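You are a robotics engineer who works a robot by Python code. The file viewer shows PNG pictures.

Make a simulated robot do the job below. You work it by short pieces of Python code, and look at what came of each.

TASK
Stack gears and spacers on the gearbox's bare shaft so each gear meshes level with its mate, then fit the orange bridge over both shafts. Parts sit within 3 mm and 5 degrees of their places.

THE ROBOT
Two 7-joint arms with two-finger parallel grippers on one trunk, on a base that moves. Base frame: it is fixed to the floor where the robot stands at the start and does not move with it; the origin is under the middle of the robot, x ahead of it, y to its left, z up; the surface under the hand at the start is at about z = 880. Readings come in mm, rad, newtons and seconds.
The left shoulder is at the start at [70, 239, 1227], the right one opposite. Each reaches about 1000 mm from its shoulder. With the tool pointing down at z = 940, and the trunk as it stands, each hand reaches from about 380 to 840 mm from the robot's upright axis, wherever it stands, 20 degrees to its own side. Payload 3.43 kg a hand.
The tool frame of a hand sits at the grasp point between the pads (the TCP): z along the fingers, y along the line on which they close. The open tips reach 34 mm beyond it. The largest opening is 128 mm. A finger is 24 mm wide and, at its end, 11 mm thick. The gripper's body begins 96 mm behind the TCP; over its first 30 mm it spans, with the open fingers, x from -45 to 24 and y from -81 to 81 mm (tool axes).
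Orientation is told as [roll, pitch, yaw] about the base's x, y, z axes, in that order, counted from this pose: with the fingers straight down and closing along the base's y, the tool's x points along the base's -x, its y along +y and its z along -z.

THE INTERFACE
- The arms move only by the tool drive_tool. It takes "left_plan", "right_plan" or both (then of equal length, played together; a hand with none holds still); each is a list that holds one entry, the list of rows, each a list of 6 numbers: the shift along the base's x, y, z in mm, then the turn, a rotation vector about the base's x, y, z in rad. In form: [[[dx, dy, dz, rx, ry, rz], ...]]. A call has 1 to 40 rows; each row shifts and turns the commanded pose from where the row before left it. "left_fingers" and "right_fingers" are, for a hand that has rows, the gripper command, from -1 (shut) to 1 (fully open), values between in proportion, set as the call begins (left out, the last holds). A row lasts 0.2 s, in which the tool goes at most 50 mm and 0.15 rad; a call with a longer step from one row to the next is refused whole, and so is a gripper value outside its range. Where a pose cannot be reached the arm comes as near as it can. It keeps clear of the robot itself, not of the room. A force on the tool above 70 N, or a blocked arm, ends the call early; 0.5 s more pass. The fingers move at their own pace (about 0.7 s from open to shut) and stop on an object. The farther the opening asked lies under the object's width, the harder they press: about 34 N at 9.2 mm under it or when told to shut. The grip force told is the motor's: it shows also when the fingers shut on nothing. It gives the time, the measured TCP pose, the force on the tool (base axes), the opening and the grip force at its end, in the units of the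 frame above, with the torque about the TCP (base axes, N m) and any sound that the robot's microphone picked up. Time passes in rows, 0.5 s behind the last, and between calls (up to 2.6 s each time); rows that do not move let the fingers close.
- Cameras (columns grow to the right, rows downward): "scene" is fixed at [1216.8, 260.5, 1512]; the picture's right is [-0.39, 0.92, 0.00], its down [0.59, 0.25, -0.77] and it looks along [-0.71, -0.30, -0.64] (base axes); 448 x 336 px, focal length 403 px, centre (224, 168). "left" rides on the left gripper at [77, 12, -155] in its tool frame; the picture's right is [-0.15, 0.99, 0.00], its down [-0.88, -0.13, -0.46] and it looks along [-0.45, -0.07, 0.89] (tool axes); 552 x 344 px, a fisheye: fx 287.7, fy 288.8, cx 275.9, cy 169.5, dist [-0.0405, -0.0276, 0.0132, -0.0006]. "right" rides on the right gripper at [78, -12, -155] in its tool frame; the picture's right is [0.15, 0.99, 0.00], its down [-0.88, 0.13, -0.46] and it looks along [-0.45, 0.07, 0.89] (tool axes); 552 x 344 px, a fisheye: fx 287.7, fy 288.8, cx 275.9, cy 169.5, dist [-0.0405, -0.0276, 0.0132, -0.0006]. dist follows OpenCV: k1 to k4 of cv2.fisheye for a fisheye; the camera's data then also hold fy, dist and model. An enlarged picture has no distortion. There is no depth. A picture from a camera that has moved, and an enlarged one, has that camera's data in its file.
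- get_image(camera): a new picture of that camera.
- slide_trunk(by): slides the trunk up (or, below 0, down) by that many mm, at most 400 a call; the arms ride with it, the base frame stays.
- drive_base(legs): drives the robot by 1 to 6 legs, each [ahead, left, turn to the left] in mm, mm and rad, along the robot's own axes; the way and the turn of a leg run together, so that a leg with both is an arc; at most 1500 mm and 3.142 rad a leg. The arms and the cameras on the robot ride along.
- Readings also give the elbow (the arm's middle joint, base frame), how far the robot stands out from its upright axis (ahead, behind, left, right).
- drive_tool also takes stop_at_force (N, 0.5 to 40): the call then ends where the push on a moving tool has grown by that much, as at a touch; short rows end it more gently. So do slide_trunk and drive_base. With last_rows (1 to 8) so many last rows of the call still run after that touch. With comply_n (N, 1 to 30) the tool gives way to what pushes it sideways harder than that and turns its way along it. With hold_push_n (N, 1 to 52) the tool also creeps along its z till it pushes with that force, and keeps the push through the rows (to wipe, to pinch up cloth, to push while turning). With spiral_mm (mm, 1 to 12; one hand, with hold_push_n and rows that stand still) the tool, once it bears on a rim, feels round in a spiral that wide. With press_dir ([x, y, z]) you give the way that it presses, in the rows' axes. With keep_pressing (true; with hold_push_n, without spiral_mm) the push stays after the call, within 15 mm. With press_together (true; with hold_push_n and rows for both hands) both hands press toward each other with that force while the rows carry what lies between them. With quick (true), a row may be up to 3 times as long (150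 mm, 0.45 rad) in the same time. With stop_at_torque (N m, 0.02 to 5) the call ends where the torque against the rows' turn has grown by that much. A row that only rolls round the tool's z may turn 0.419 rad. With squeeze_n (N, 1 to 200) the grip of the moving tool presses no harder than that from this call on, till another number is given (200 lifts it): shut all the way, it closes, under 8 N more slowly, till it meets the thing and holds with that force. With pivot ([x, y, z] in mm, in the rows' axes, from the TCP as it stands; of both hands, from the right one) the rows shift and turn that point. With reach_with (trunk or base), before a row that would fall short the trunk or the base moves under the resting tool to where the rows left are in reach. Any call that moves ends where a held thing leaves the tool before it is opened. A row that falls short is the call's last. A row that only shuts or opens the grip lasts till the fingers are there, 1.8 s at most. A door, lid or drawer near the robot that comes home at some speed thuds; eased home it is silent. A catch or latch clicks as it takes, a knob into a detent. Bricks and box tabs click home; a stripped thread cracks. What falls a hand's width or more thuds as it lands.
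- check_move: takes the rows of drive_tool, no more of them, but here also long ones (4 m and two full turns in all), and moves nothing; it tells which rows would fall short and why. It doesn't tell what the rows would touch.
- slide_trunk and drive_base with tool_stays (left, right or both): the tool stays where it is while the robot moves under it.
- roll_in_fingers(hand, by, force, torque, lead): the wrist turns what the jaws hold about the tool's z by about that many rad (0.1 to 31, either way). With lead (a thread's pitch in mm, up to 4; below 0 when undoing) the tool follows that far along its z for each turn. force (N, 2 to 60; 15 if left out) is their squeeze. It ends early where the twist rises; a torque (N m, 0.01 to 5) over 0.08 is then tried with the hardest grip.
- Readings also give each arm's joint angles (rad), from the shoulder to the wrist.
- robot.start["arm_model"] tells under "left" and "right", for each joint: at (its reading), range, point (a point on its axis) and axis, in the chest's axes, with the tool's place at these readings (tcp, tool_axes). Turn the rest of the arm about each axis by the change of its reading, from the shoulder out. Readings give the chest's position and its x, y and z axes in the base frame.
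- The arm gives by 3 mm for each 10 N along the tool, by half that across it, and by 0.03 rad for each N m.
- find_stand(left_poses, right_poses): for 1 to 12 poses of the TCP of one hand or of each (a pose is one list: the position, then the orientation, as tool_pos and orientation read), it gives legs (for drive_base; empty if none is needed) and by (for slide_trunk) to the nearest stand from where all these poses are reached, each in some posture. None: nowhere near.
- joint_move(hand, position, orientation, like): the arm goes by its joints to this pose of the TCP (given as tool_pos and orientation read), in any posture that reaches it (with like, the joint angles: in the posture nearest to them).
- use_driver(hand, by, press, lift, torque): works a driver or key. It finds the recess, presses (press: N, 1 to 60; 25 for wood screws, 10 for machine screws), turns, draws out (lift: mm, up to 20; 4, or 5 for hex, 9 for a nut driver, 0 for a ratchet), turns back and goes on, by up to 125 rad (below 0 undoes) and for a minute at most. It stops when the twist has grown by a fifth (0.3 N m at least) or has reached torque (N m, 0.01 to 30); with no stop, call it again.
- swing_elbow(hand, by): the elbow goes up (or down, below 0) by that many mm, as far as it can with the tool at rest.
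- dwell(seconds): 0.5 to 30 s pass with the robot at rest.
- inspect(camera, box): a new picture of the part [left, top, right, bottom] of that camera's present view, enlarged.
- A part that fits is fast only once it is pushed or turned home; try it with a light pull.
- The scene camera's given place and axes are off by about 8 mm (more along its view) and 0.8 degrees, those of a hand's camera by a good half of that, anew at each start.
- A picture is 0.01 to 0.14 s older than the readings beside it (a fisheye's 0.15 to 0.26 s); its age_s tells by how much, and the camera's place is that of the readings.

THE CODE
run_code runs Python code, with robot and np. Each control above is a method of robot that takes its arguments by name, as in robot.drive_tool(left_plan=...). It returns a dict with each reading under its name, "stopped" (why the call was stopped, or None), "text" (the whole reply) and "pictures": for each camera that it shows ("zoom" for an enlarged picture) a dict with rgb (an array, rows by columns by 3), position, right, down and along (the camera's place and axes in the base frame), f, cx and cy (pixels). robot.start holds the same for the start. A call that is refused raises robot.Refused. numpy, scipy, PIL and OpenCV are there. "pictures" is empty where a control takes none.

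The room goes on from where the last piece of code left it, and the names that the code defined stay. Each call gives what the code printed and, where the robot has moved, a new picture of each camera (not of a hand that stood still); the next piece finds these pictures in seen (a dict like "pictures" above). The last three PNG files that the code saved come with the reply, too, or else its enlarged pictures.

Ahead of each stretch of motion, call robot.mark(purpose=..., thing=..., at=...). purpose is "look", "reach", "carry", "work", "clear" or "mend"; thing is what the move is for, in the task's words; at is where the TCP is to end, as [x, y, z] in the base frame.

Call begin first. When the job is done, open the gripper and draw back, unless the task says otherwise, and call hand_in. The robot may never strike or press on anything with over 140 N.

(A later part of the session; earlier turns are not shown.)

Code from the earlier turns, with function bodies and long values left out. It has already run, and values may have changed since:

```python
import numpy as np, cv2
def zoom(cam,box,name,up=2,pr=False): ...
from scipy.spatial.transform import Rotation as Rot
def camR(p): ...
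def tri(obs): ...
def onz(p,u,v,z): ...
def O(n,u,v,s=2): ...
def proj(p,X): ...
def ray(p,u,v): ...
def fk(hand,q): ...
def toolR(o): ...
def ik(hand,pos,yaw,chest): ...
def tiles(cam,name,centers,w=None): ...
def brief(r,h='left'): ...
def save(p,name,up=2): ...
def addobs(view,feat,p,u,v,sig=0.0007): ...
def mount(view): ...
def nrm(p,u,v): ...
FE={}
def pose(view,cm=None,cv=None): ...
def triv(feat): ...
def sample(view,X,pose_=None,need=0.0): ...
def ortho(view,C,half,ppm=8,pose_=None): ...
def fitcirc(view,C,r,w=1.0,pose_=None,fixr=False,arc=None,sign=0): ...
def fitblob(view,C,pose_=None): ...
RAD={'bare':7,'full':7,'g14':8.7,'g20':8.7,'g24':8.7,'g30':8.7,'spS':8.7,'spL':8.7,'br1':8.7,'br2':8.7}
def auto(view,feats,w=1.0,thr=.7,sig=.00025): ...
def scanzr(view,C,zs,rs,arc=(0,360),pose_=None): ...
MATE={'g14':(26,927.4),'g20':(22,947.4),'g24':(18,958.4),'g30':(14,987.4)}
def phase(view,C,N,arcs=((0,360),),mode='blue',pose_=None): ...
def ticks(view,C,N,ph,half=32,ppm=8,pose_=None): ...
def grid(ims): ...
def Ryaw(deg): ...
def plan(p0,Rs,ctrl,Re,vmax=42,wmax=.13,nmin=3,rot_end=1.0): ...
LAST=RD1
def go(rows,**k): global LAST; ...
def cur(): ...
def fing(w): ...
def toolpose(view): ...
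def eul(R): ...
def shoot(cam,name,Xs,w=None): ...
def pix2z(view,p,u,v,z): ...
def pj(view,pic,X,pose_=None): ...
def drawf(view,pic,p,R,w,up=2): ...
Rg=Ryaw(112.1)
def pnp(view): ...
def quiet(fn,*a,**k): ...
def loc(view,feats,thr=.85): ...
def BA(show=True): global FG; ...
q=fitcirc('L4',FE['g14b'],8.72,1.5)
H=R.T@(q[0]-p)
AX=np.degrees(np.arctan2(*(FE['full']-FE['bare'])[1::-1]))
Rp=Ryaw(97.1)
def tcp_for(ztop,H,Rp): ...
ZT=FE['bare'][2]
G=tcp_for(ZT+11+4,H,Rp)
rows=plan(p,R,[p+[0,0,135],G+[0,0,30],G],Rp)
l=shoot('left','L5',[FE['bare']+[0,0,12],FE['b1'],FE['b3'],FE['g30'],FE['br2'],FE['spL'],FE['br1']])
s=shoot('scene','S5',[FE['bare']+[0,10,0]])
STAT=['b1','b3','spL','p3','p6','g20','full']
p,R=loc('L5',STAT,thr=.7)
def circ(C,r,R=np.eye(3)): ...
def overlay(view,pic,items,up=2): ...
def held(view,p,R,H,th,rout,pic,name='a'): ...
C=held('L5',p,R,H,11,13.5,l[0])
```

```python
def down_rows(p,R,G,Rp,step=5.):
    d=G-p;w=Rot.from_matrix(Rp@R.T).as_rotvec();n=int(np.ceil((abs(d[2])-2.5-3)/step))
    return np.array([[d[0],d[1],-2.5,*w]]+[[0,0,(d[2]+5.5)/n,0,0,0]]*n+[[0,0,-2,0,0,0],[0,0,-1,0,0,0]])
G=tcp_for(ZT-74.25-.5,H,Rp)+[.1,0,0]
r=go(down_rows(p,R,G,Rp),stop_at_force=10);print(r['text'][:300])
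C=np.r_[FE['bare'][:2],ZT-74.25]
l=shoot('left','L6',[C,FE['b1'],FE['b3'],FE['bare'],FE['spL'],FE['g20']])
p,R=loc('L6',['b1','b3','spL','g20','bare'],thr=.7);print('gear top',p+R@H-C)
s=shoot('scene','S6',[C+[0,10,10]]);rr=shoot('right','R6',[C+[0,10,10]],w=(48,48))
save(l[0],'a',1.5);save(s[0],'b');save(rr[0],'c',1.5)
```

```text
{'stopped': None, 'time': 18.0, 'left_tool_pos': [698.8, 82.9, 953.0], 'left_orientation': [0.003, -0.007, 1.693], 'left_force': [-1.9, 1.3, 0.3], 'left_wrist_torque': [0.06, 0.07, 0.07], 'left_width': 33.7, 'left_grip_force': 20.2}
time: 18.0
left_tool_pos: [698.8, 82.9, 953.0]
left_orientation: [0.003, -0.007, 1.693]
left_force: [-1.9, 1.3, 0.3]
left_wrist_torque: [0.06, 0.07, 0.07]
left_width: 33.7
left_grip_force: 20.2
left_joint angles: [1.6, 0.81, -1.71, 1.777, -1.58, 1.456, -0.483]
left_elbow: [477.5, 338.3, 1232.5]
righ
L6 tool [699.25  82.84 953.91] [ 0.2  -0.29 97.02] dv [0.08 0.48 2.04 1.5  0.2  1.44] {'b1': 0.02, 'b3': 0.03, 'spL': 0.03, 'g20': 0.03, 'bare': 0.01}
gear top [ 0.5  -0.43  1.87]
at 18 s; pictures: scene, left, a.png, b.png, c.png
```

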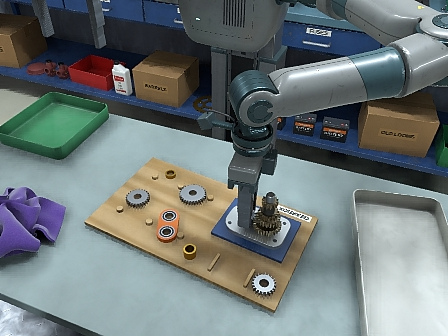

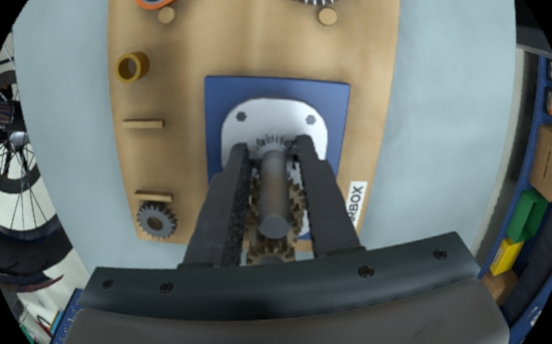

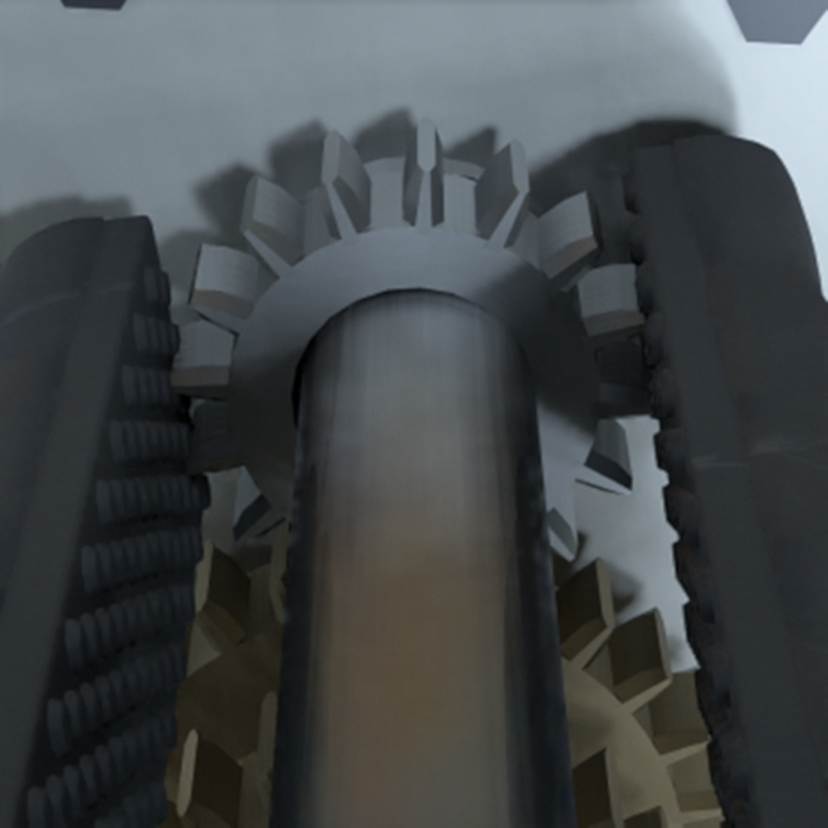

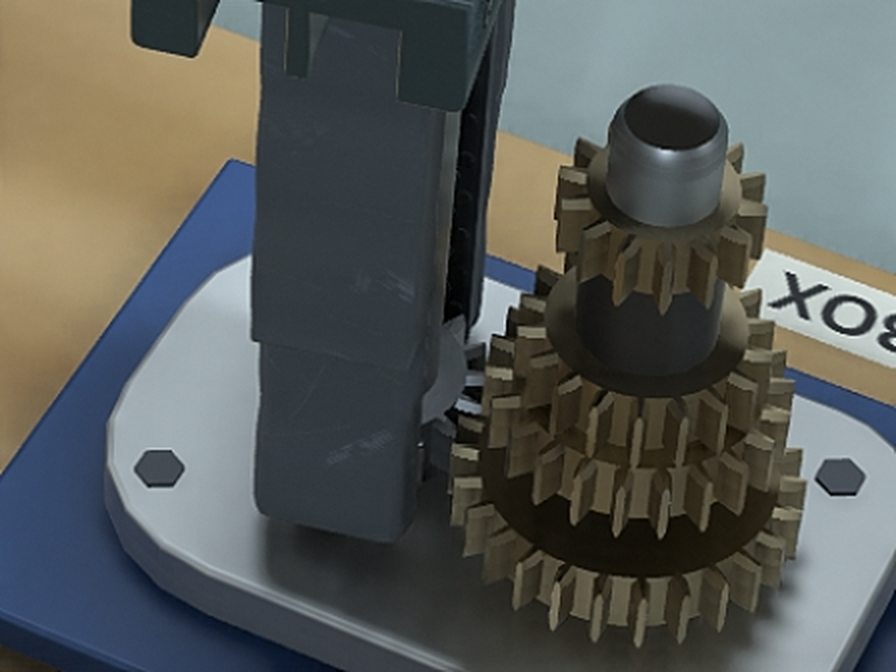

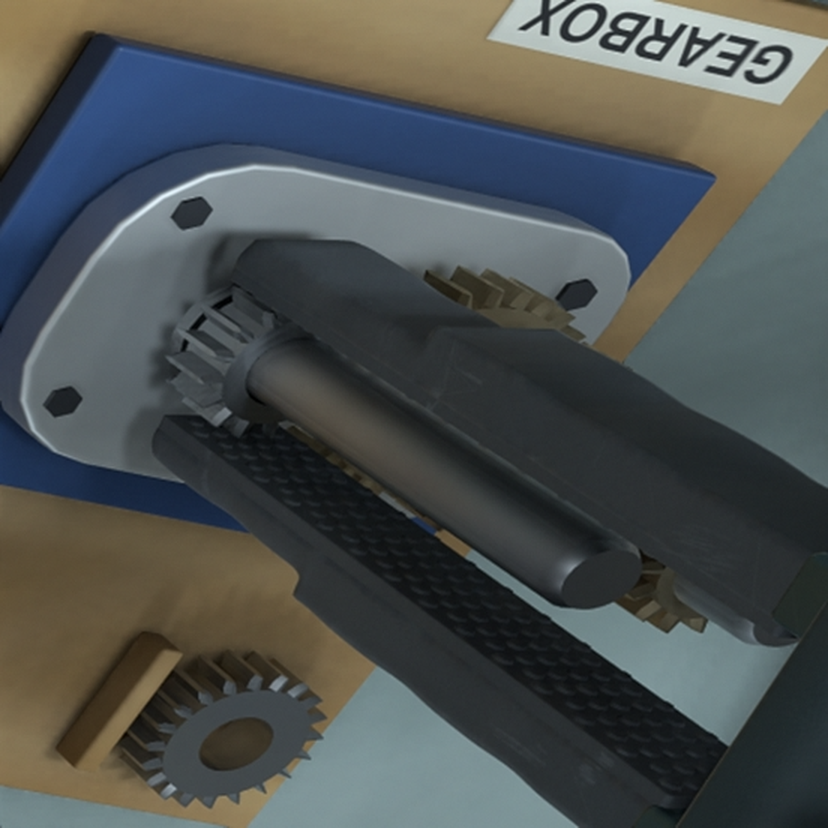

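```python
go([[-.3,.25,-1.4,0,0,0],[0,0,-1,0,0,0]],stop_at_force=6)
def release(w,ztop=None):
    p,R=cur();G=np.r_[p[:2],ztop or ZT+34+8]
    robot.mark(purpose='clear',thing=THING,at=G.round(1).tolist())
    go(np.zeros((1,6)),left_fingers=fing(w))
    assert LAST['left_width']>w-3
    go(plan(p,R,[G],R,vmax=32))
THING='smallest gear'
release(42)
s=shoot('scene','S7',[C+[0,10,10],FE['spS']]);save(s[0],'b')
print(fitcirc('S7',FE['spS'],8.72,1.5))
print('seated',scanzr('S7',FE['bare'],np.arange(922,934,.2),np.arange(13,14.1,.1),(-70,70)),'mate',scanzr('S7',FE['full'],np.arange(922,934,.2),np.arange(23,24.1,.1),(-60,100)))
```

```text
{'stopped': None, 'time': 18.5, 'left_tool_pos': [698.7, 82.9, 952.6], 'left_orientation': [0.0, -0.005, 1.693], 'left_force': [-1.7, 2.3, 3.3], 'left_wrist_torque': [0.03, 0.01, -0.01], 'left_width': 33.7, 'left_grip_force': 19.9}
{'stopped': None, 'time': 19.9, 'left_tool_pos': [699.0, 82.6, 952.5], 'left_orientation': [0.002, -0.003, 1.693], 'left_force': [0.1, -0.1, -0.2], 'left_mean force': [-0.12, 0.11, -0.27], 'left_wrist_torque': [0.0, 0.02, 0.01], 'left_width': 41.9, 'left_grip_force': 0.1, 'right_mean force': [-0.11, 0.1, -0.32]}
{'stopped': None, 'time': 21.2, 'left_tool_pos': [698.9, 85.3, 1038.0], 'left_orientation': [0.002, -0.003, 1.695], 'left_force': [-0.3, 0.6, 0.2], 'left_wrist_torque': [0.03, 0.0, 0.0], 'left_width': 41.9, 'left_grip_force': 0.0}
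(array([ 627.  , -130.18,  900.44]), np.float64(8.768726169996476), np.float64(0.9777777777777777))
seated [[2.07, 926.2, 13.7], [1.36, 922.8, 13.5], [1.24, 933.0, 13.5]] mate [[3.02, 926.6, 23.6], [1.21, 922.2, 23.7], [0.76, 931.4, 23.5]]
at 21 s; pictures: scene, left, b.png
```

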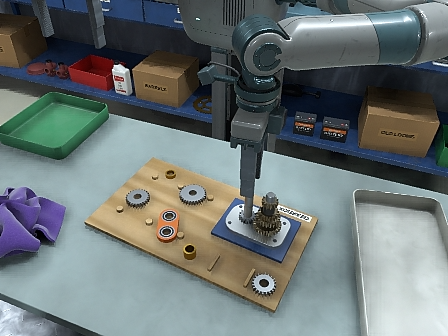

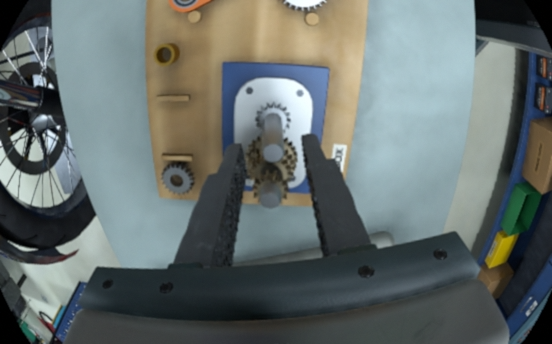

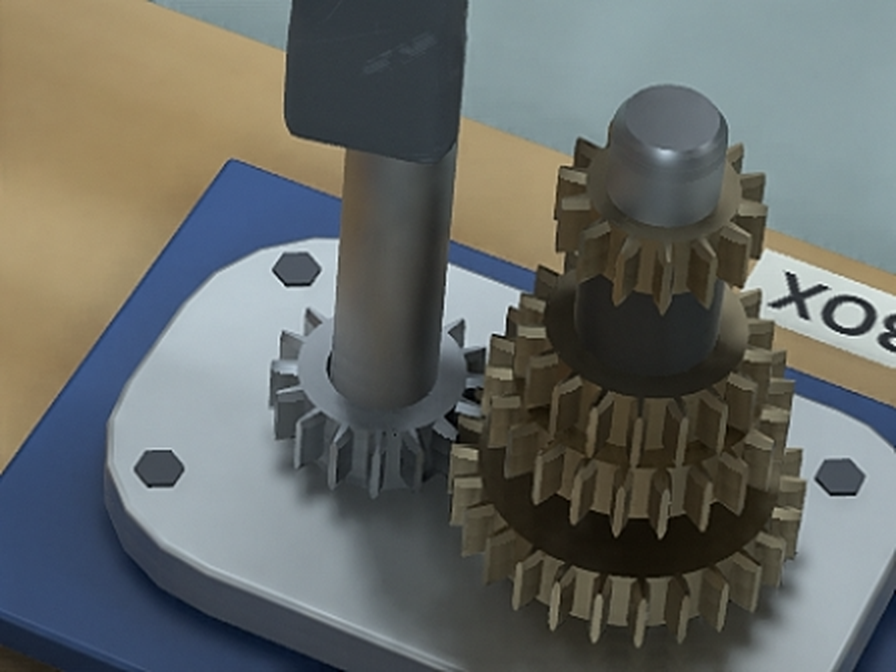

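```python
l=shoot('left','L7',[FE['bare'],FE['full'],FE['b1'],FE['b3'],FE['spL'],FE['g20'],FE['p3'],FE['p6']])
p,R=loc('L7',STAT+['bare'],thr=.7)
THING='short spacer';Rg=Ryaw(90);ZB=FE['g30'][2]-11
G=np.r_[(FE['spS']+1*Rg[:,0])[:2],ZB+34+2]
robot.mark(purpose='reach',thing=THING,at=G.round(1).tolist())
rows=plan(p,R,[p+[-8,-40,12],G+[0,0,95],G+[0,0,13]],Rg);print(robot.check_move(left_plan=[rows.tolist()])['text'])
go(rows)
l=shoot('left','L8',[FE['spS'],FE['p1'],FE['g24'],FE['g30'],FE['p4'],FE['br1'],FE['p5']])
p,R=loc('L8',['g24','g30','br1','p1','p2','p4','p5'])
q=fitcirc('L8',FE['spS'],8.75,1.5);print(q,FE['spS'],'in tool',R.T@(q[0]-p))
save(l[0],'a',1)
```

```text
L7 tool [ 698.44   84.8  1036.5 ] [ 0.04 -0.13 97.03] dv [ 0.    0.44 -1.16  0.08 -0.4   2.84] {'b1': 0.04, 'b3': 0.07, 'spL': 0.03, 'p3': 0.06, 'p6': 0.08, 'g20': 0.13, 'full': 0.15, 'bare': 0.04}
every row is in reach
{'stopped': None, 'time': 24.2, 'left_tool_pos': [627.6, -131.9, 943.3], 'left_orientation': [0.002, -0.001, 1.572], 'left_force': [-0.6, -0.2, -0.5], 'left_wrist_torque': [0.02, -0.02, 0.0], 'left_width': 41.9, 'left_grip_force': 0.1}
L8 tool [ 627.78 -132.77  943.11] [ 0.1  -0.05 90.14] dv [ 0.99  0.78  1.36 -0.02 -0.56  1.43] {'g24': 0.03, 'br1': 0.06, 'p1': 0.02, 'p5': 0.01}
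(array([ 626.97, -130.09,  900.44]), np.float64(8.766067434215948), np.float64(1.0)) [ 627.   -130.14  900.44] in tool [-2.64  0.72 42.67]
at 24 s; pictures: scene, left, a.png
```

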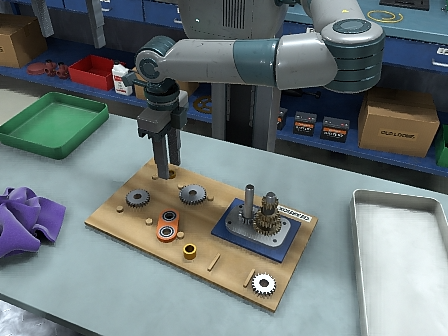

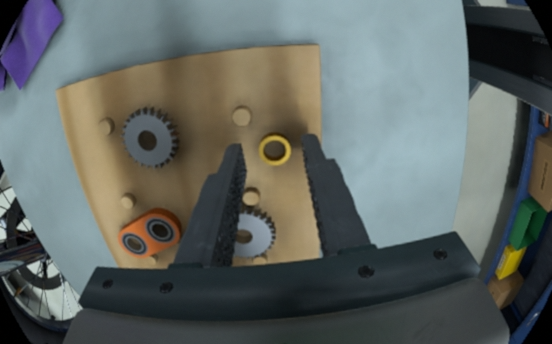

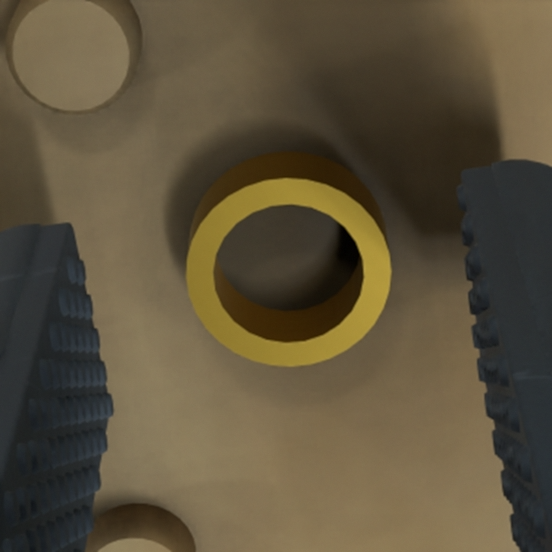

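```python
def grasp(view,C,G,Rg,feats,rout,p,R,sq=22):
    go(plan(p,R,[G],Rg));go(np.zeros((1,6)),left_fingers=-1,squeeze_n=sq)
    l=shoot('left',view,[C]+[FE[f] for f in feats]);p,R=loc(view,feats)
    q=fitcirc(view,C,8.75,1.8);q2=fitcirc(view,q[0],rout,.8);H=R.T@(q[0]-p);print(q,q2,'in tool',H)
    save(l[0],'g',1);return p,R,H,q
def carry(view,p,R,H,Rp,th,ztop,feats,rout,gap=4):
    G=tcp_for(ZT+th+gap,H,Rp);rows=plan(p,R,[np.r_[p[:2],G[2]+22],G+[0,0,30],G],Rp)
    robot.mark(purpose='carry',thing=THING,at=tcp_for(ztop,H,Rp).round(1).tolist())
    go(rows)
    l=shoot('left',view,[FE['bare']+[0,0,th]]+[FE[f] for f in feats]);p,R=loc(view,feats,thr=.7)
    C=held(view,p,R,H,th,rout,l[0]);return p,R,C
G=np.r_[(q[0]+1.5*Rg[:,0])[:2],927.3]
p,R,H,q=grasp('L9',q[0],G,Rg,['g24','br1','p1','p4','p5'],12,p,R)
if 20<LAST['left_width']<26 and q[2]>.8:
    Rp=Ryaw(90);p,R,C=carry('L10',p,R,H,Rp,9,ZT-65.25,STAT,12)
```

```text
{'stopped': None, 'time': 25.3, 'left_tool_pos': [627.7, -131.6, 927.0], 'left_orientation': [0.002, -0.001, 1.572], 'left_force': [0.0, 0.6, 0.2], 'left_wrist_torque': [0.03, -0.01, 0.0], 'left_width': 41.9, 'left_grip_force': 0.1}
{'stopped': None, 'time': 26.4, 'left_tool_pos': [626.7, -131.9, 927.3], 'left_orientation': [0.002, 0.0, 1.572], 'left_force': [-0.5, -0.1, -0.2], 'left_mean force': [-0.22, -0.08, 0.04], 'left_wrist_torque': [0.01, -0.02, 0.03], 'left_width': 23.0, 'left_grip_force': 19.9, 'right_mean force': [-0.12, -0.24, -0.1]}
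L9 tool [ 626.59 -131.65  927.56] [ 0.08  0.11 90.13] dv [0.32 1.83 0.82 0.11 0.19 1.57] {'g24': 0.04, 'p1': 0.02, 'p4': 0.04, 'p5': 0.03, 'br1': 0.07}
(array([ 626.55, -130.  ,  900.44]), np.float64(8.765302904583233), np.float64(0.8277777777777777)) (array([ 626.55, -130.  ,  900.44]), np.float64(11.969792873307671), np.float64(0.7555555555555555)) in tool [-1.7  -0.   27.12]
{'stopped': None, 'time': 29.7, 'left_tool_pos': [699.1, 85.8, 1041.3], 'left_orientation': [-0.002, -0.004, 1.563], 'left_force': [0.8, 0.8, -0.5], 'left_wrist_torque': [-0.01, 0.04, 0.0], 'left_width': 23.0, 'left_grip_force': 19.8}
L10 tool [ 699.2    86.19 1041.93] [-0.06 -0.14 89.66] dv [ 0.71  1.29  0.93  0.1  -1.23  1.15] {'b1': 0.09, 'b3': 0.1, 'spL': 0.03, 'p3': 0.06, 'p6': 0.07, 'g20': 0.1, 'full': 0.01}
expected top [ 699.24   87.96 1014.82] bore (array([ 699.23,   88.  , 1014.82]), np.float64(8.81536372626812), np.float64(0.8722222222222222)) outer (array([ 699.23,   87.99, 1014.82]), np.float64(11.986266213649232), np.float64(0.8222222222222222))
offset to shaft [ 0.74  1.84 13.84]
at 30 s; pictures: scene, left, g.png, a.png
```

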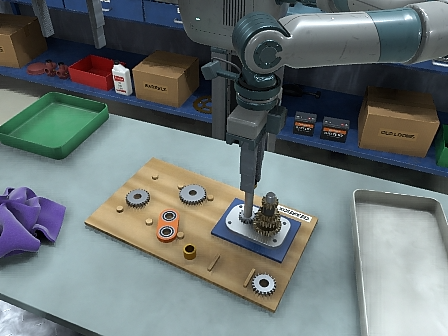

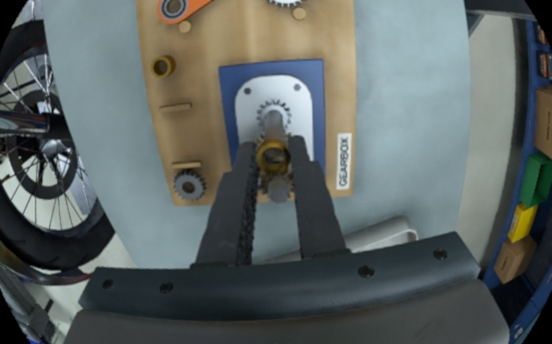

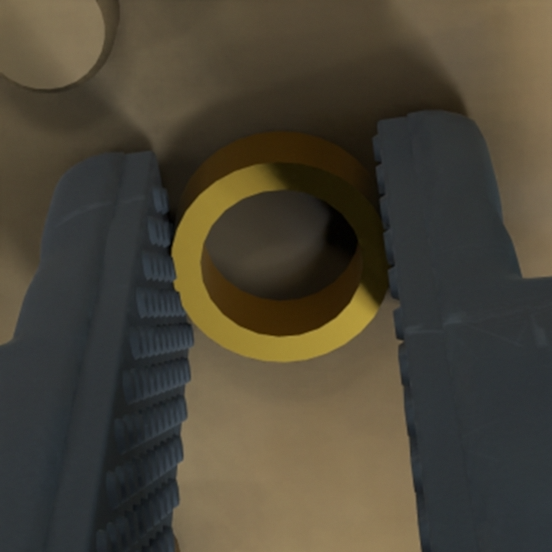

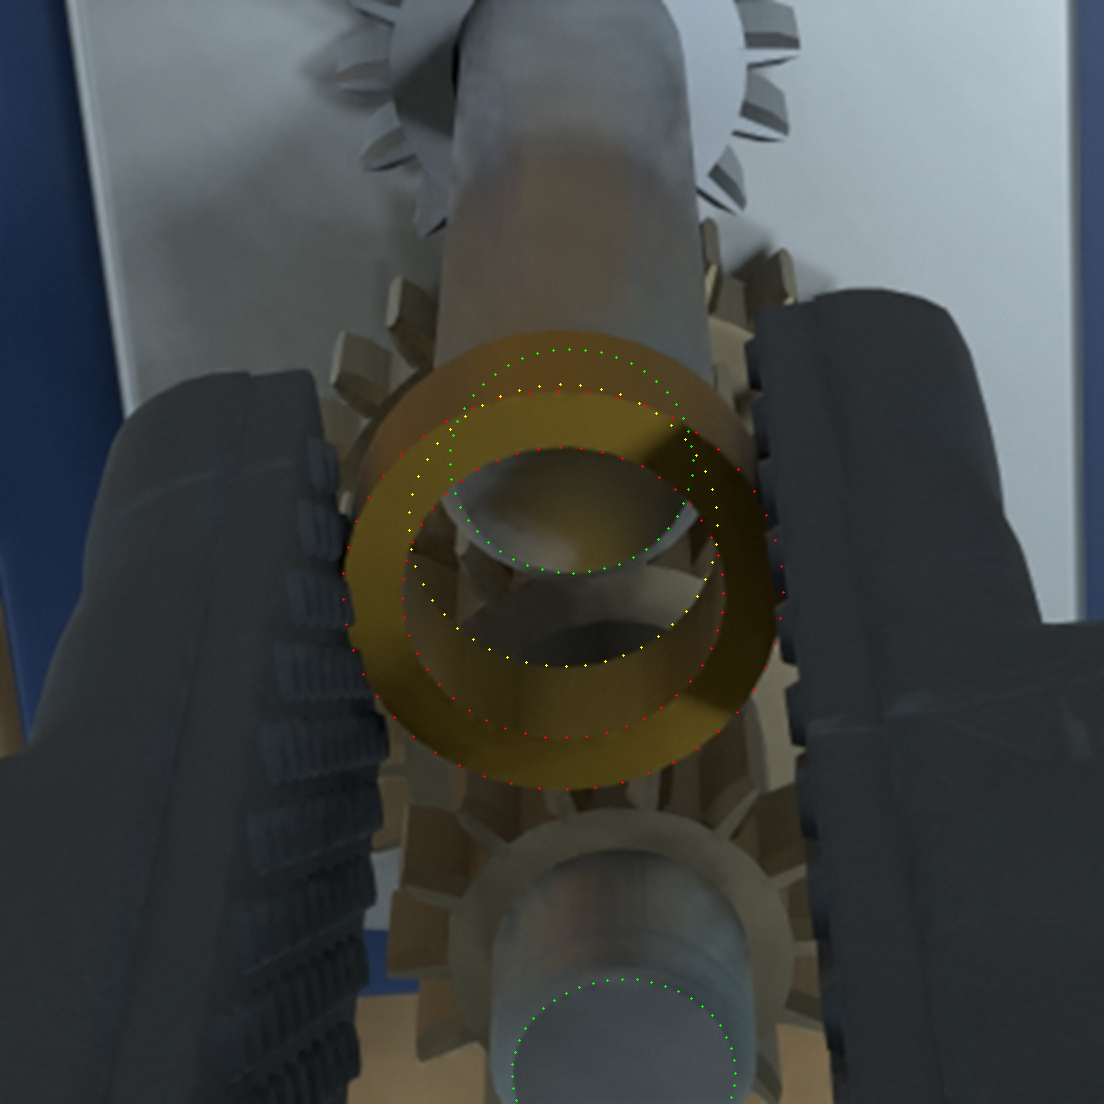

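```python
def centre(view,p,R,H,Rp,th,feats,gap=1.5):
    G=tcp_for(ZT+th+gap,H,Rp);d=G-p;w=Rot.from_matrix(Rp@R.T).as_rotvec()
    go([np.r_[d,w]/2]*2)
    l=shoot('left',view,[FE['bare']+[0,0,th]]+[FE[f] for f in feats]);p,R=loc(view,feats,thr=.7)
    off=p+R@H-FE['bare'];print('offset',off);return p,R,off
def lower(view,p,R,H,Rp,ztop,feats,over=2.5,F=8,corr=1.):
    G=tcp_for(ztop-over,H,Rp);G[:2]=p[:2]+corr*(G-p)[:2]
    go(down_rows(p,R,G,Rp),stop_at_force=F)
    C=np.r_[FE['bare'][:2],ztop]
    l=shoot('left',view,[C]+[FE[f] for f in feats]);p,R=loc(view,feats,thr=.7);off=p+R@H-C;print('top vs seat',off)
    s=shoot('scene','S'+view,[C+[0,10,5]]);save(l[0],'a',1.5);save(s[0],'b');return p,R,off
p,R,off=centre('L11',p,R,H,Rp,9,STAT)
if np.hypot(*off[:2])<1.0: p,R,off=lower('L12',p,R,H,Rp,ZT-65.4,['b1','b3','spL','g20','bare'])
```

```text
{'stopped': None, 'time': 30.5, 'left_tool_pos': [698.1, 83.5, 1038.9], 'left_orientation': [-0.001, -0.003, 1.569], 'left_force': [-0.5, 0.6, -0.1], 'left_wrist_torque': [0.04, 0.02, 0.01], 'left_width': 23.0, 'left_grip_force': 20.2}
L11 tool [ 698.42   83.06 1040.26] [-0.02 -0.18 89.96] dv [-0.64  2.68  2.52 -0.88 -0.99 -0.51] {'b1': 0.08, 'b3': 0.1, 'spL': 0.05, 'p3': 0.03, 'p6': 0.08, 'g20': 0.19, 'full': 0.04}
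offset [-0.07 -1.27 12.17]
at 30 s; pictures: scene, left, 174_zoom.png, 175_zoom.png, 176_zoom.png
```

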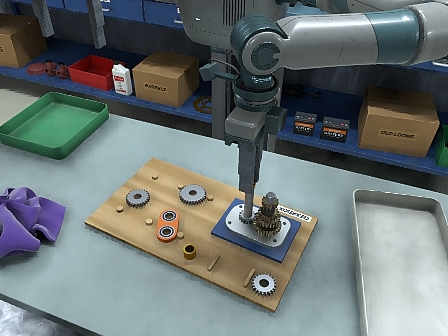

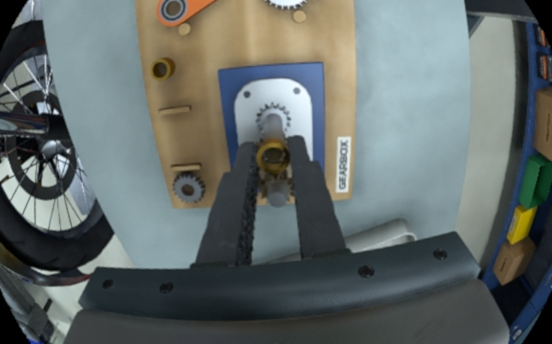

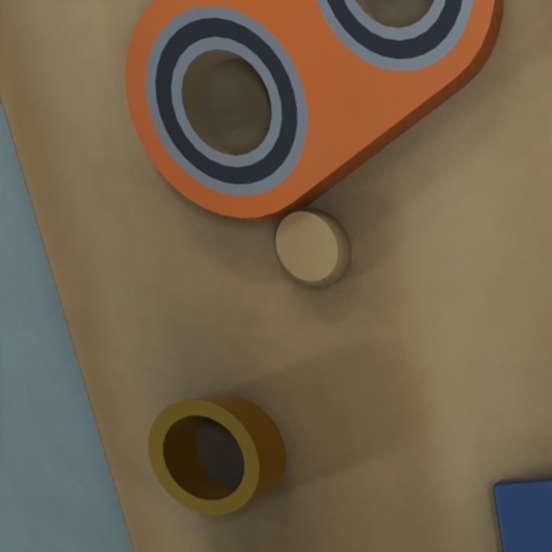

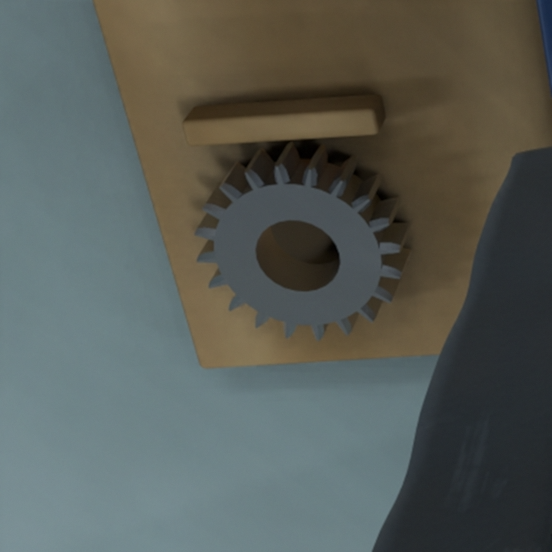

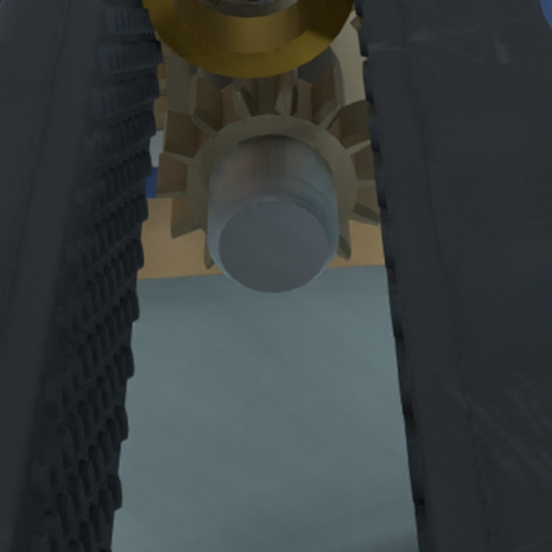

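```python
p,R,off=lower('L12',p,R,H,Rp,ZT-65.4,['b1','b3','spL','g20','bare'],over=2.0)
```

```text
{'stopped': None, 'time': 34.3, 'left_tool_pos': [699.0, 84.9, 962.7], 'left_orientation': [-0.007, 0.001, 1.572], 'left_force': [3.9, 3.8, 4.8], 'left_wrist_torque': [0.1, -0.1, 0.0], 'left_width': 23.0, 'left_grip_force': 20.0}
L12 tool [697.85  84.41 962.47] [-0.28  0.23 90.11] dv [-0.03  1.43  0.83 -0.02  2.01 -0.8 ] {'b1': 0.02, 'b3': 0.04, 'spL': 0.03, 'g20': 0.09, 'bare': 0.03}
top vs seat [-0.52 -0.11 -0.23]
at 34 s; pictures: scene, left, a.png, b.png
```

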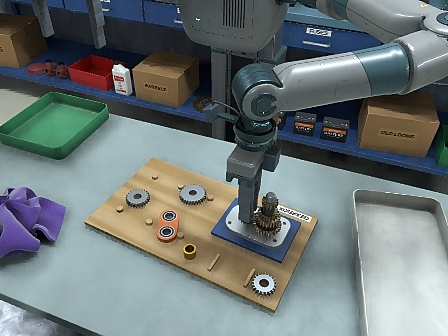

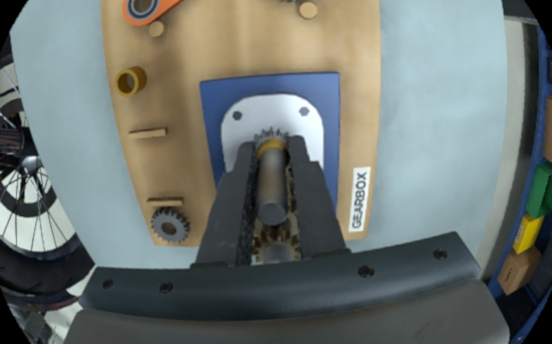

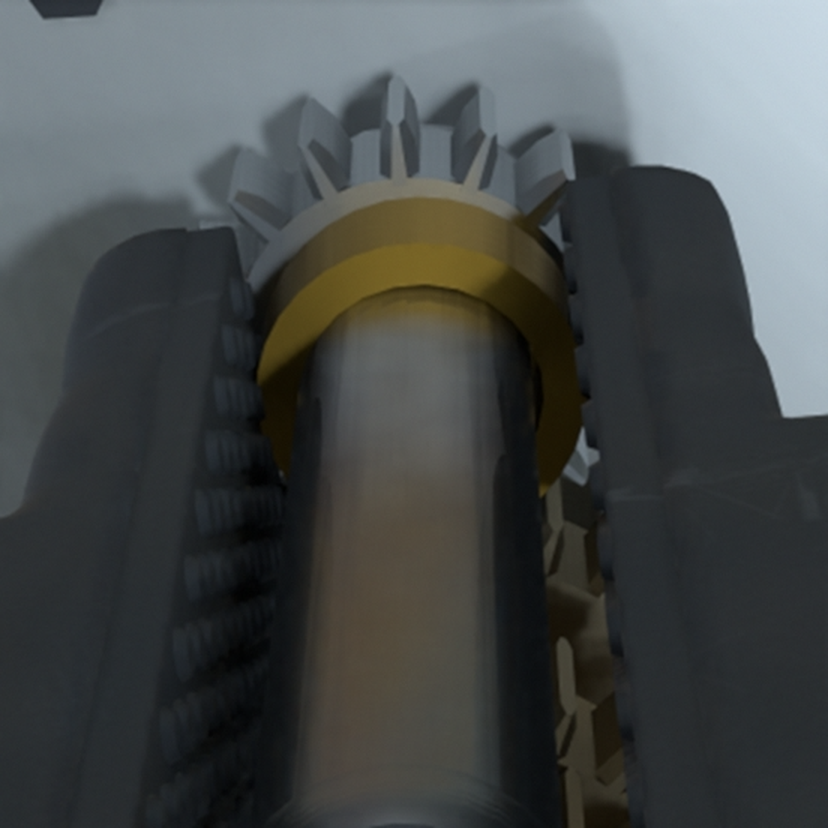

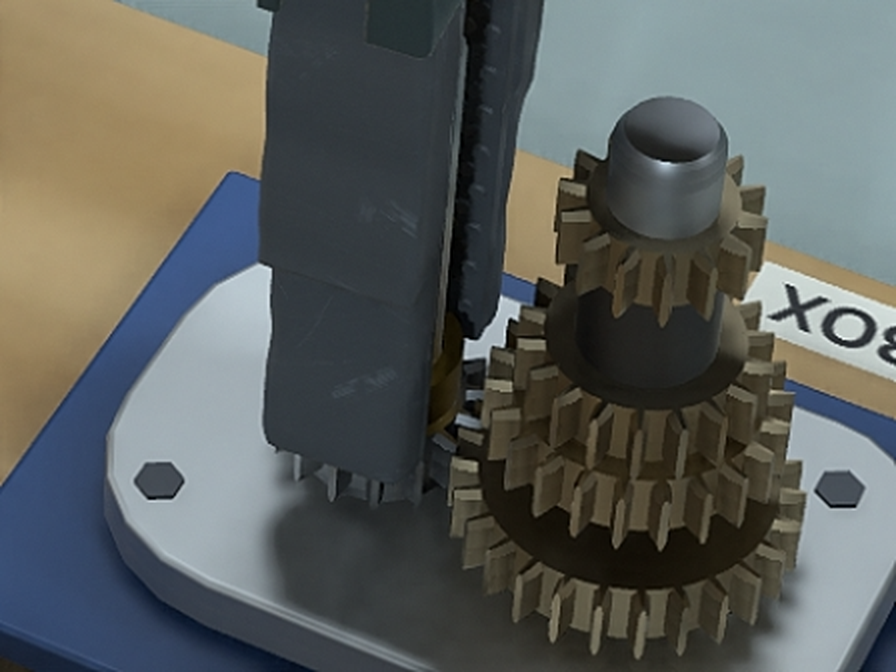

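```python
release(34,ZT+34+14)
l=shoot('left','L13',[FE['bare'],FE['full'],FE['b1'],FE['b3'],FE['spL'],FE['g20'],FE['p3'],FE['p6']])
p,R=loc('L13',['b1','b3','p3','p6','bare','full','spL'],thr=.7)
q=fitcirc('L13',FE['g20'],8.75,1.5);print(q,FE['g20'],phase('L13',q[0],20));save(l[0],'b',1.5)
def reach(view,p,R,C,Rg,w,feats,zg,hov=13,first=(0,0,0)):
    G=np.r_[(C+1.5*Rg[:,0])[:2],zg]
    robot.mark(purpose='reach',thing=THING,at=G.round(1).tolist())
    rows=plan(p,R,[p+first,G+[0,0,105],np.r_[G[:2],C[2]+34+4]],Rg);t=robot.check_move(left_plan=[rows.tolist(),][:1])['text'];print(t);assert 'every row' in t
    go(rows,left_fingers=fing(w))
    l=shoot('left',view,[C]+[FE[f] for f in feats]);p,R=loc(view,feats)
    q=fitcirc(view,C,8.75,1.5);print(q,C,'in tool',R.T@(q[0]-p));save(l[0],'a',1);return p,R,q
if q[2]>.8:
    THING='20-tooth gear';Rg=Ryaw(94.2)
    p,R,q=reach('L14',p,R,q[0],Rg,56,['b2','b4','b3','full','bare'],927.8,first=(35,8,10))
```

```text
{'stopped': None, 'time': 35.3, 'left_tool_pos': [699.2, 84.5, 962.6], 'left_orientation': [-0.002, 0.001, 1.573], 'left_force': [-0.5, 0.5, -0.1], 'left_mean force': [0.11, 0.87, 0.09], 'left_wrist_torque': [0.01, 0.02, 0.0], 'left_width': 33.8, 'left_grip_force': 0.1, 'right_mean force': [0.03, -0.2, 0.2]}
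{'stopped': None, 'time': 36.7, 'left_tool_pos': [699.3, 82.3, 1044.8], 'left_orientation': [0.002, 0.009, 1.571], 'left_force': [0.6, 0.4, 0.0], 'left_wrist_torque': [0.02, 0.03, -0.01], 'left_width': 33.8, 'left_grip_force': 0.1}
L13 tool [ 696.65   82.84 1043.35] [ 0.15  0.41 90.18] dv [-1.17  1.43 -0.98 -0.46 -0.05  0.98] {'b1': 0.04, 'b3': 0.06, 'p3': 0.07, 'full': 0.04, 'p6': 0.03, 'spL': 0.04}
(array([817.46, 163.4 , 902.44]), np.float64(8.770657263341798), np.float64(1.0)) [817.41 163.14 902.44] (-4.81, 0.62)
every row is in reach
{'stopped': None, 'time': 38.5, 'left_tool_pos': [819.9, 163.3, 942.0], 'left_orientation': [0.003, -0.004, 1.639], 'left_force': [-1.0, -0.7, 0.0], 'left_wrist_torque': [0.01, 0.03, -0.02], 'left_width': 56.2, 'left_grip_force': 0.0}
L14 tool [819.01 162.31 943.73] [ 0.25 -0.15 93.92] dv [ 0.33  1.    2.36  1.05 -0.58  1.68] {'b4': 0.02, 'b3': 0.02, 'full': 0.12, 'bare': 0.01}
(array([817.37, 163.3 , 902.44]), np.float64(8.77961130205657), np.float64(1.0)) [817.46 163.4  902.44] in tool [-0.98  1.39 41.3 ]
at 39 s; pictures: scene, left, b.png, a.png
```

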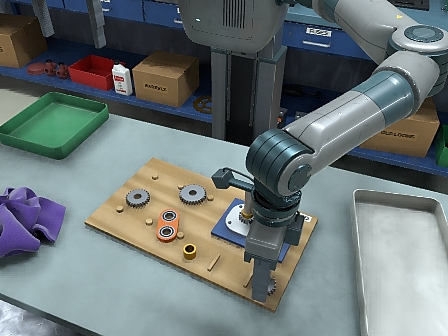

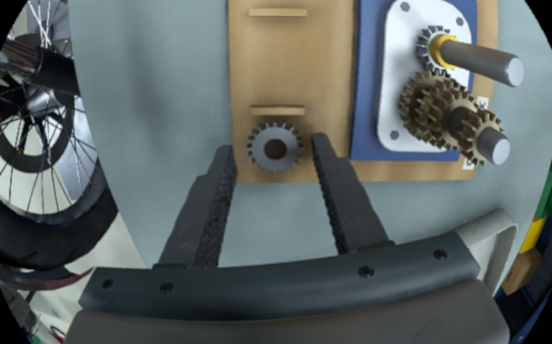

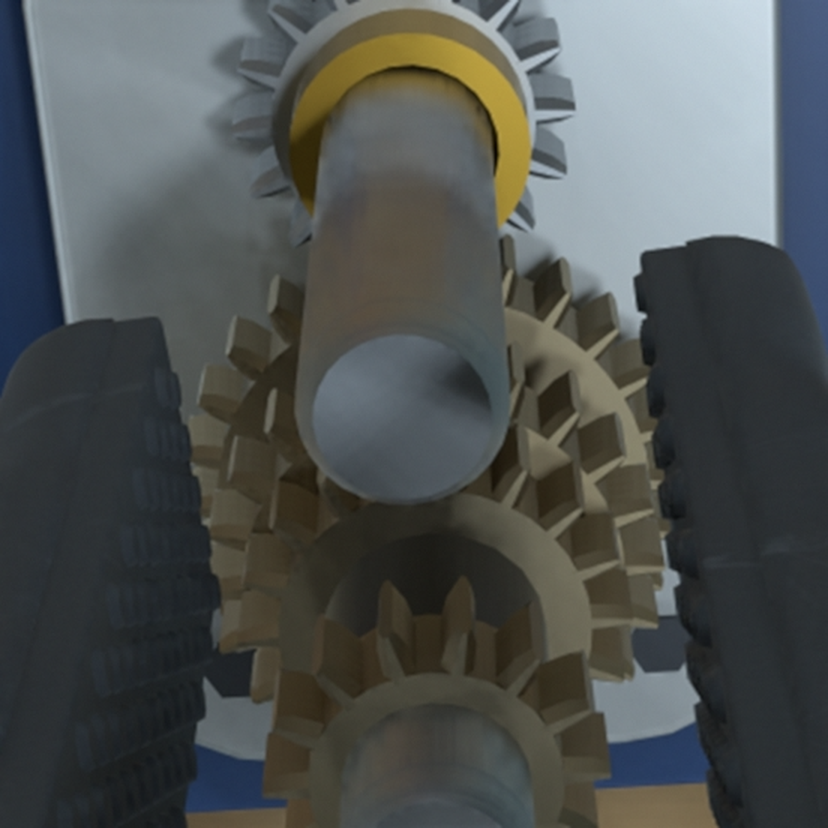

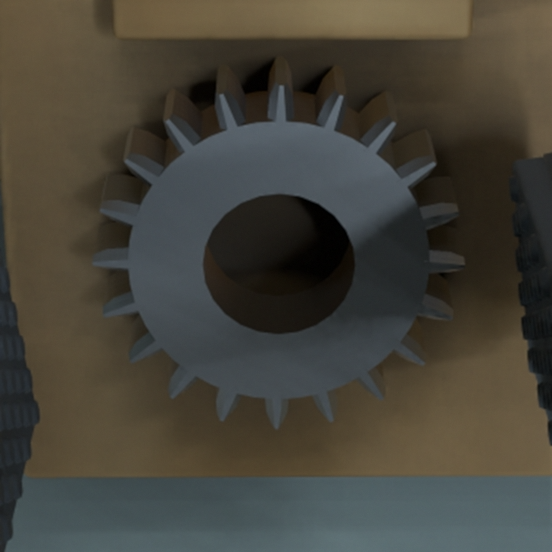

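```python
print([phase('L14',np.r_[FE['full'][:2],z-.65],N,[(-50,90)],'lum') for N,z in MATE.values()])
G=np.r_[(q[0]+1.5*Rg[:,0])[:2],927.8]
p,R,H,q=grasp('L15',q[0],G,Rg,['b1','b3','b4','full','bare'],17.5,p,R)
ph=phase('L15',q[0],20,[(-150,-20),(30,160)]);print(ph,eul(R))
def meshyaw(ph,yaw,N,near=94):
    y=yaw+(AX-90)-ph;pt=360/N;return y+pt*np.round((near-y)/pt)
if 39<LAST['left_width']<44 and q[2]>.8:
    y=meshyaw(ph[0],eul(R)[2],20);print('place yaw',y)
    Rp=Ryaw(y);STAT=['b1','b3','spL','p3','p6','full']
    p,R,C=carry('L16',p,R,H,Rp,11,ZT-54.4,STAT,17.5,gap=5);print(phase('L16',C,20,[(-150,-20),(30,160)]))
```

```text
[(-1.27, 0.22), (-2.57, 0.3), (-2.57, 0.28), (-2.99, 0.47)]
{'stopped': None, 'time': 39.7, 'left_tool_pos': [815.6, 163.8, 925.4], 'left_orientation': [-0.008, 0.001, 1.645], 'left_force': [0.4, 1.0, 0.3], 'left_wrist_torque': [-0.01, 0.02, -0.02], 'left_width': 56.2, 'left_grip_force': 0.1}
{'stopped': None, 'time': 41.6, 'left_tool_pos': [816.1, 163.9, 925.2], 'left_orientation': [-0.008, -0.001, 1.645], 'left_force': [-0.7, -0.6, 0.9], 'left_mean force': [0.09, -0.31, 0.53], 'left_wrist_torque': [-0.03, 0.02, 0.03], 'left_width': 42.2, 'left_grip_force': 20.1, 'right_mean force': [0.11, -0.07, 0.12]}
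L15 tool [815.12 162.7  926.83] [-0.43  0.12 94.45] dv [-0.35  0.95 -0.    1.66 -0.37  1.53] {'b1': 0.08, 'b3': 0.01, 'b4': 0.07, 'full': 0.01}
(array([815.3 , 163.29, 902.44]), np.float64(8.80074590721837), np.float64(1.0)) (array([815.31, 163.29, 902.44]), np.float64(17.507750842171262), np.float64(0.7555555555555555)) in tool [-0.63 -0.04 24.39]
(-4.91, 0.6) [-0.43  0.12 94.45]
place yaw 95.34534511777326
{'stopped': None, 'time': 43.9, 'left_tool_pos': [700.4, 85.7, 1040.9], 'left_orientation': [0.0, -0.004, 1.667], 'left_force': [-0.2, -0.5, -1.6], 'left_wrist_torque': [0.01, -0.02, -0.02], 'left_width': 42.2, 'left_grip_force': 20.1}
L16 tool [ 700.78   85.95 1041.47] [ 0.07 -0.23 95.49] dv [ 0.87  1.36  1.36  0.55 -0.26  1.59] {'b1': 0.07, 'b3': 0.03, 'spL': 0.04, 'p3': 0.12, 'p6': 0.01, 'full': 0.03}
expected top [ 700.73   86.67 1017.08] bore (array([ 700.75,   86.62, 1017.08]), np.float64(8.81354069286536), np.float64(0.8444444444444444)) outer (array([ 700.74,   86.62, 1017.08]), np.float64(17.50245820030843), np.float64(0.8166666666666667))
offset to shaft [ 2.22  0.56 16.11]
(-4.06, 0.38)
at 44 s; pictures: scene, left, g.png, a.png
```

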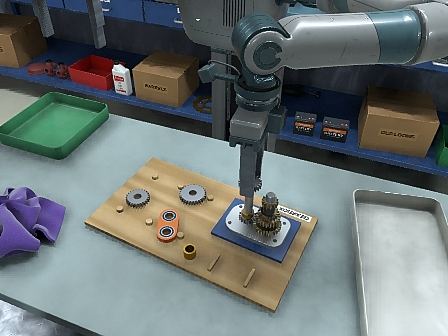

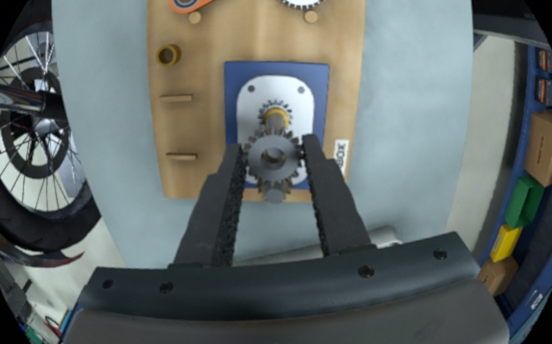

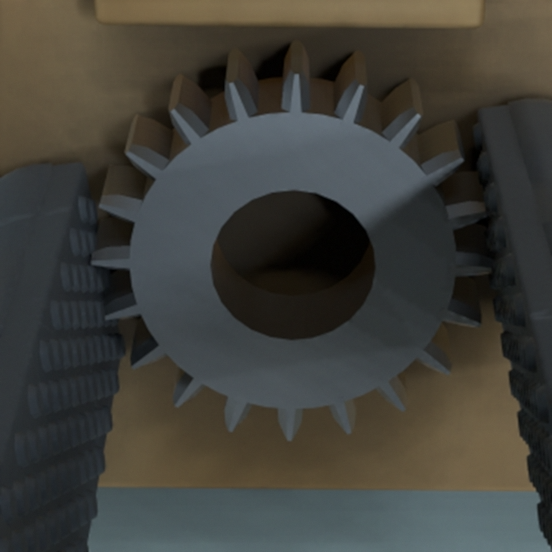

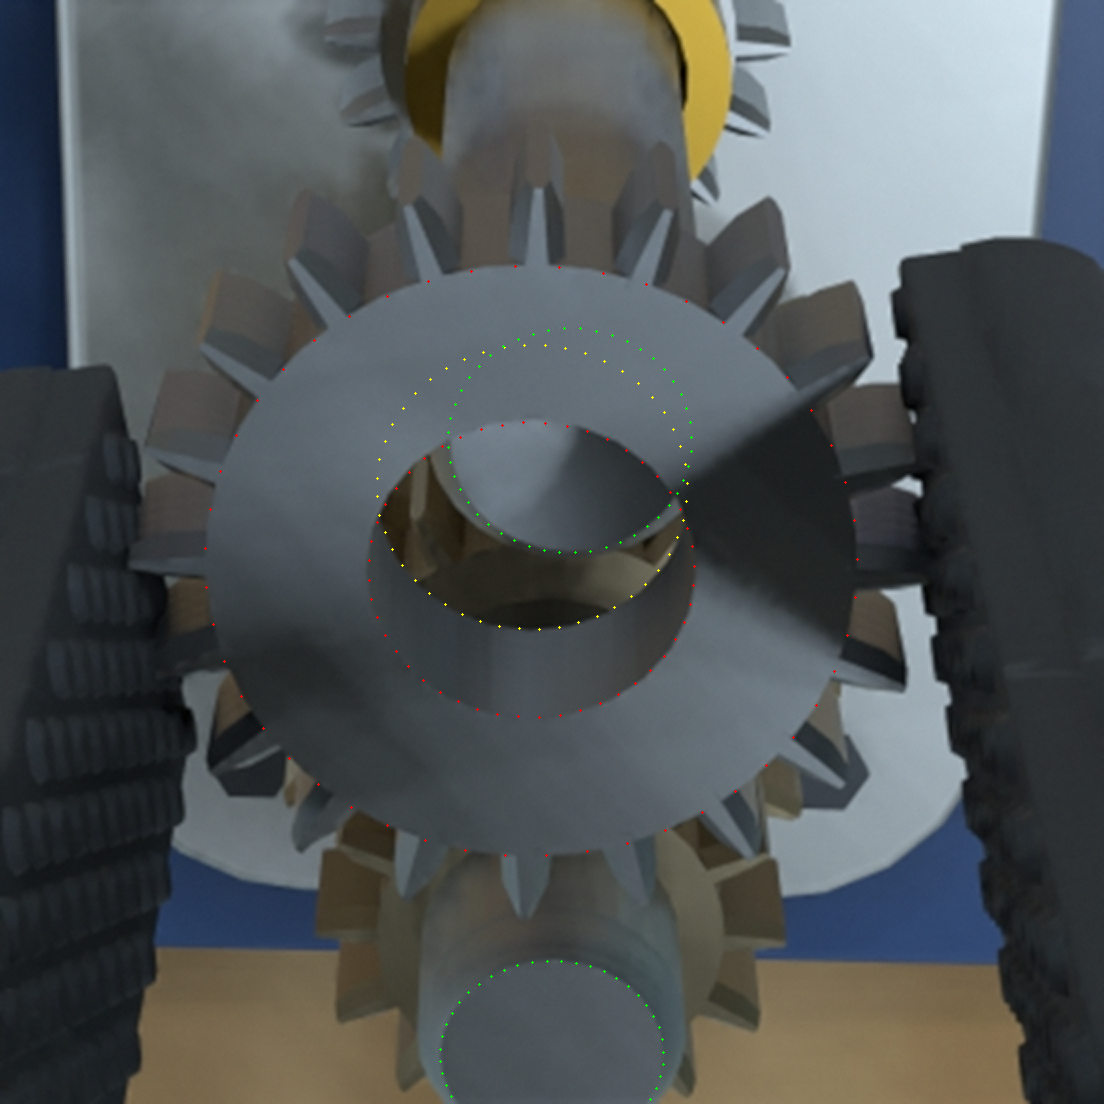

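```python
p,R,off=centre('L17',p,R,H,R,11,STAT)
if np.hypot(*off[:2])<1.5: p,R,off=lower('L18',p,R,H,R,ZT-54.4,['b1','b3','spL','p3','p6','bare'],over=2.0,corr=.8)
```

```text
{'stopped': None, 'time': 44.8, 'left_tool_pos': [697.2, 85.2, 1038.1], 'left_orientation': [0.0, -0.004, 1.667], 'left_force': [0.5, 0.7, -1.1], 'left_wrist_torque': [0.0, 0.02, 0.01], 'left_width': 42.2, 'left_grip_force': 19.9}
L17 tool [ 697.66   85.54 1036.7 ] [ 0.05 -0.23 95.42] dv [-0.52  1.47  0.8   1.27 -0.09  0.35] {'b1': 0.1, 'b3': 0.03, 'spL': 0.07, 'p3': 0.02, 'p6': 0.05, 'full': 0.02}
offset [-0.88  0.14 11.34]
{'stopped': None, 'time': 48.1, 'left_tool_pos': [698.2, 84.8, 970.0], 'left_orientation': [0.0, -0.004, 1.667], 'left_force': [-0.5, 1.2, 1.7], 'left_wrist_torque': [-0.02, -0.02, 0.01], 'left_width': 42.2, 'left_grip_force': 20.1}
L18 tool [698.73  85.18 972.08] [ 0.14 -0.25 95.44] dv [ 0.03  1.18  2.08 -0.38  0.76  1.98] {'b1': 0.05, 'b3': 0.02, 'spL': 0.02, 'p3': 0.1, 'p6': 0.01, 'bare': 0.03}
top vs seat [ 0.15 -0.21  1.12]
at 48 s; pictures: scene, left, a.png, b.png
```

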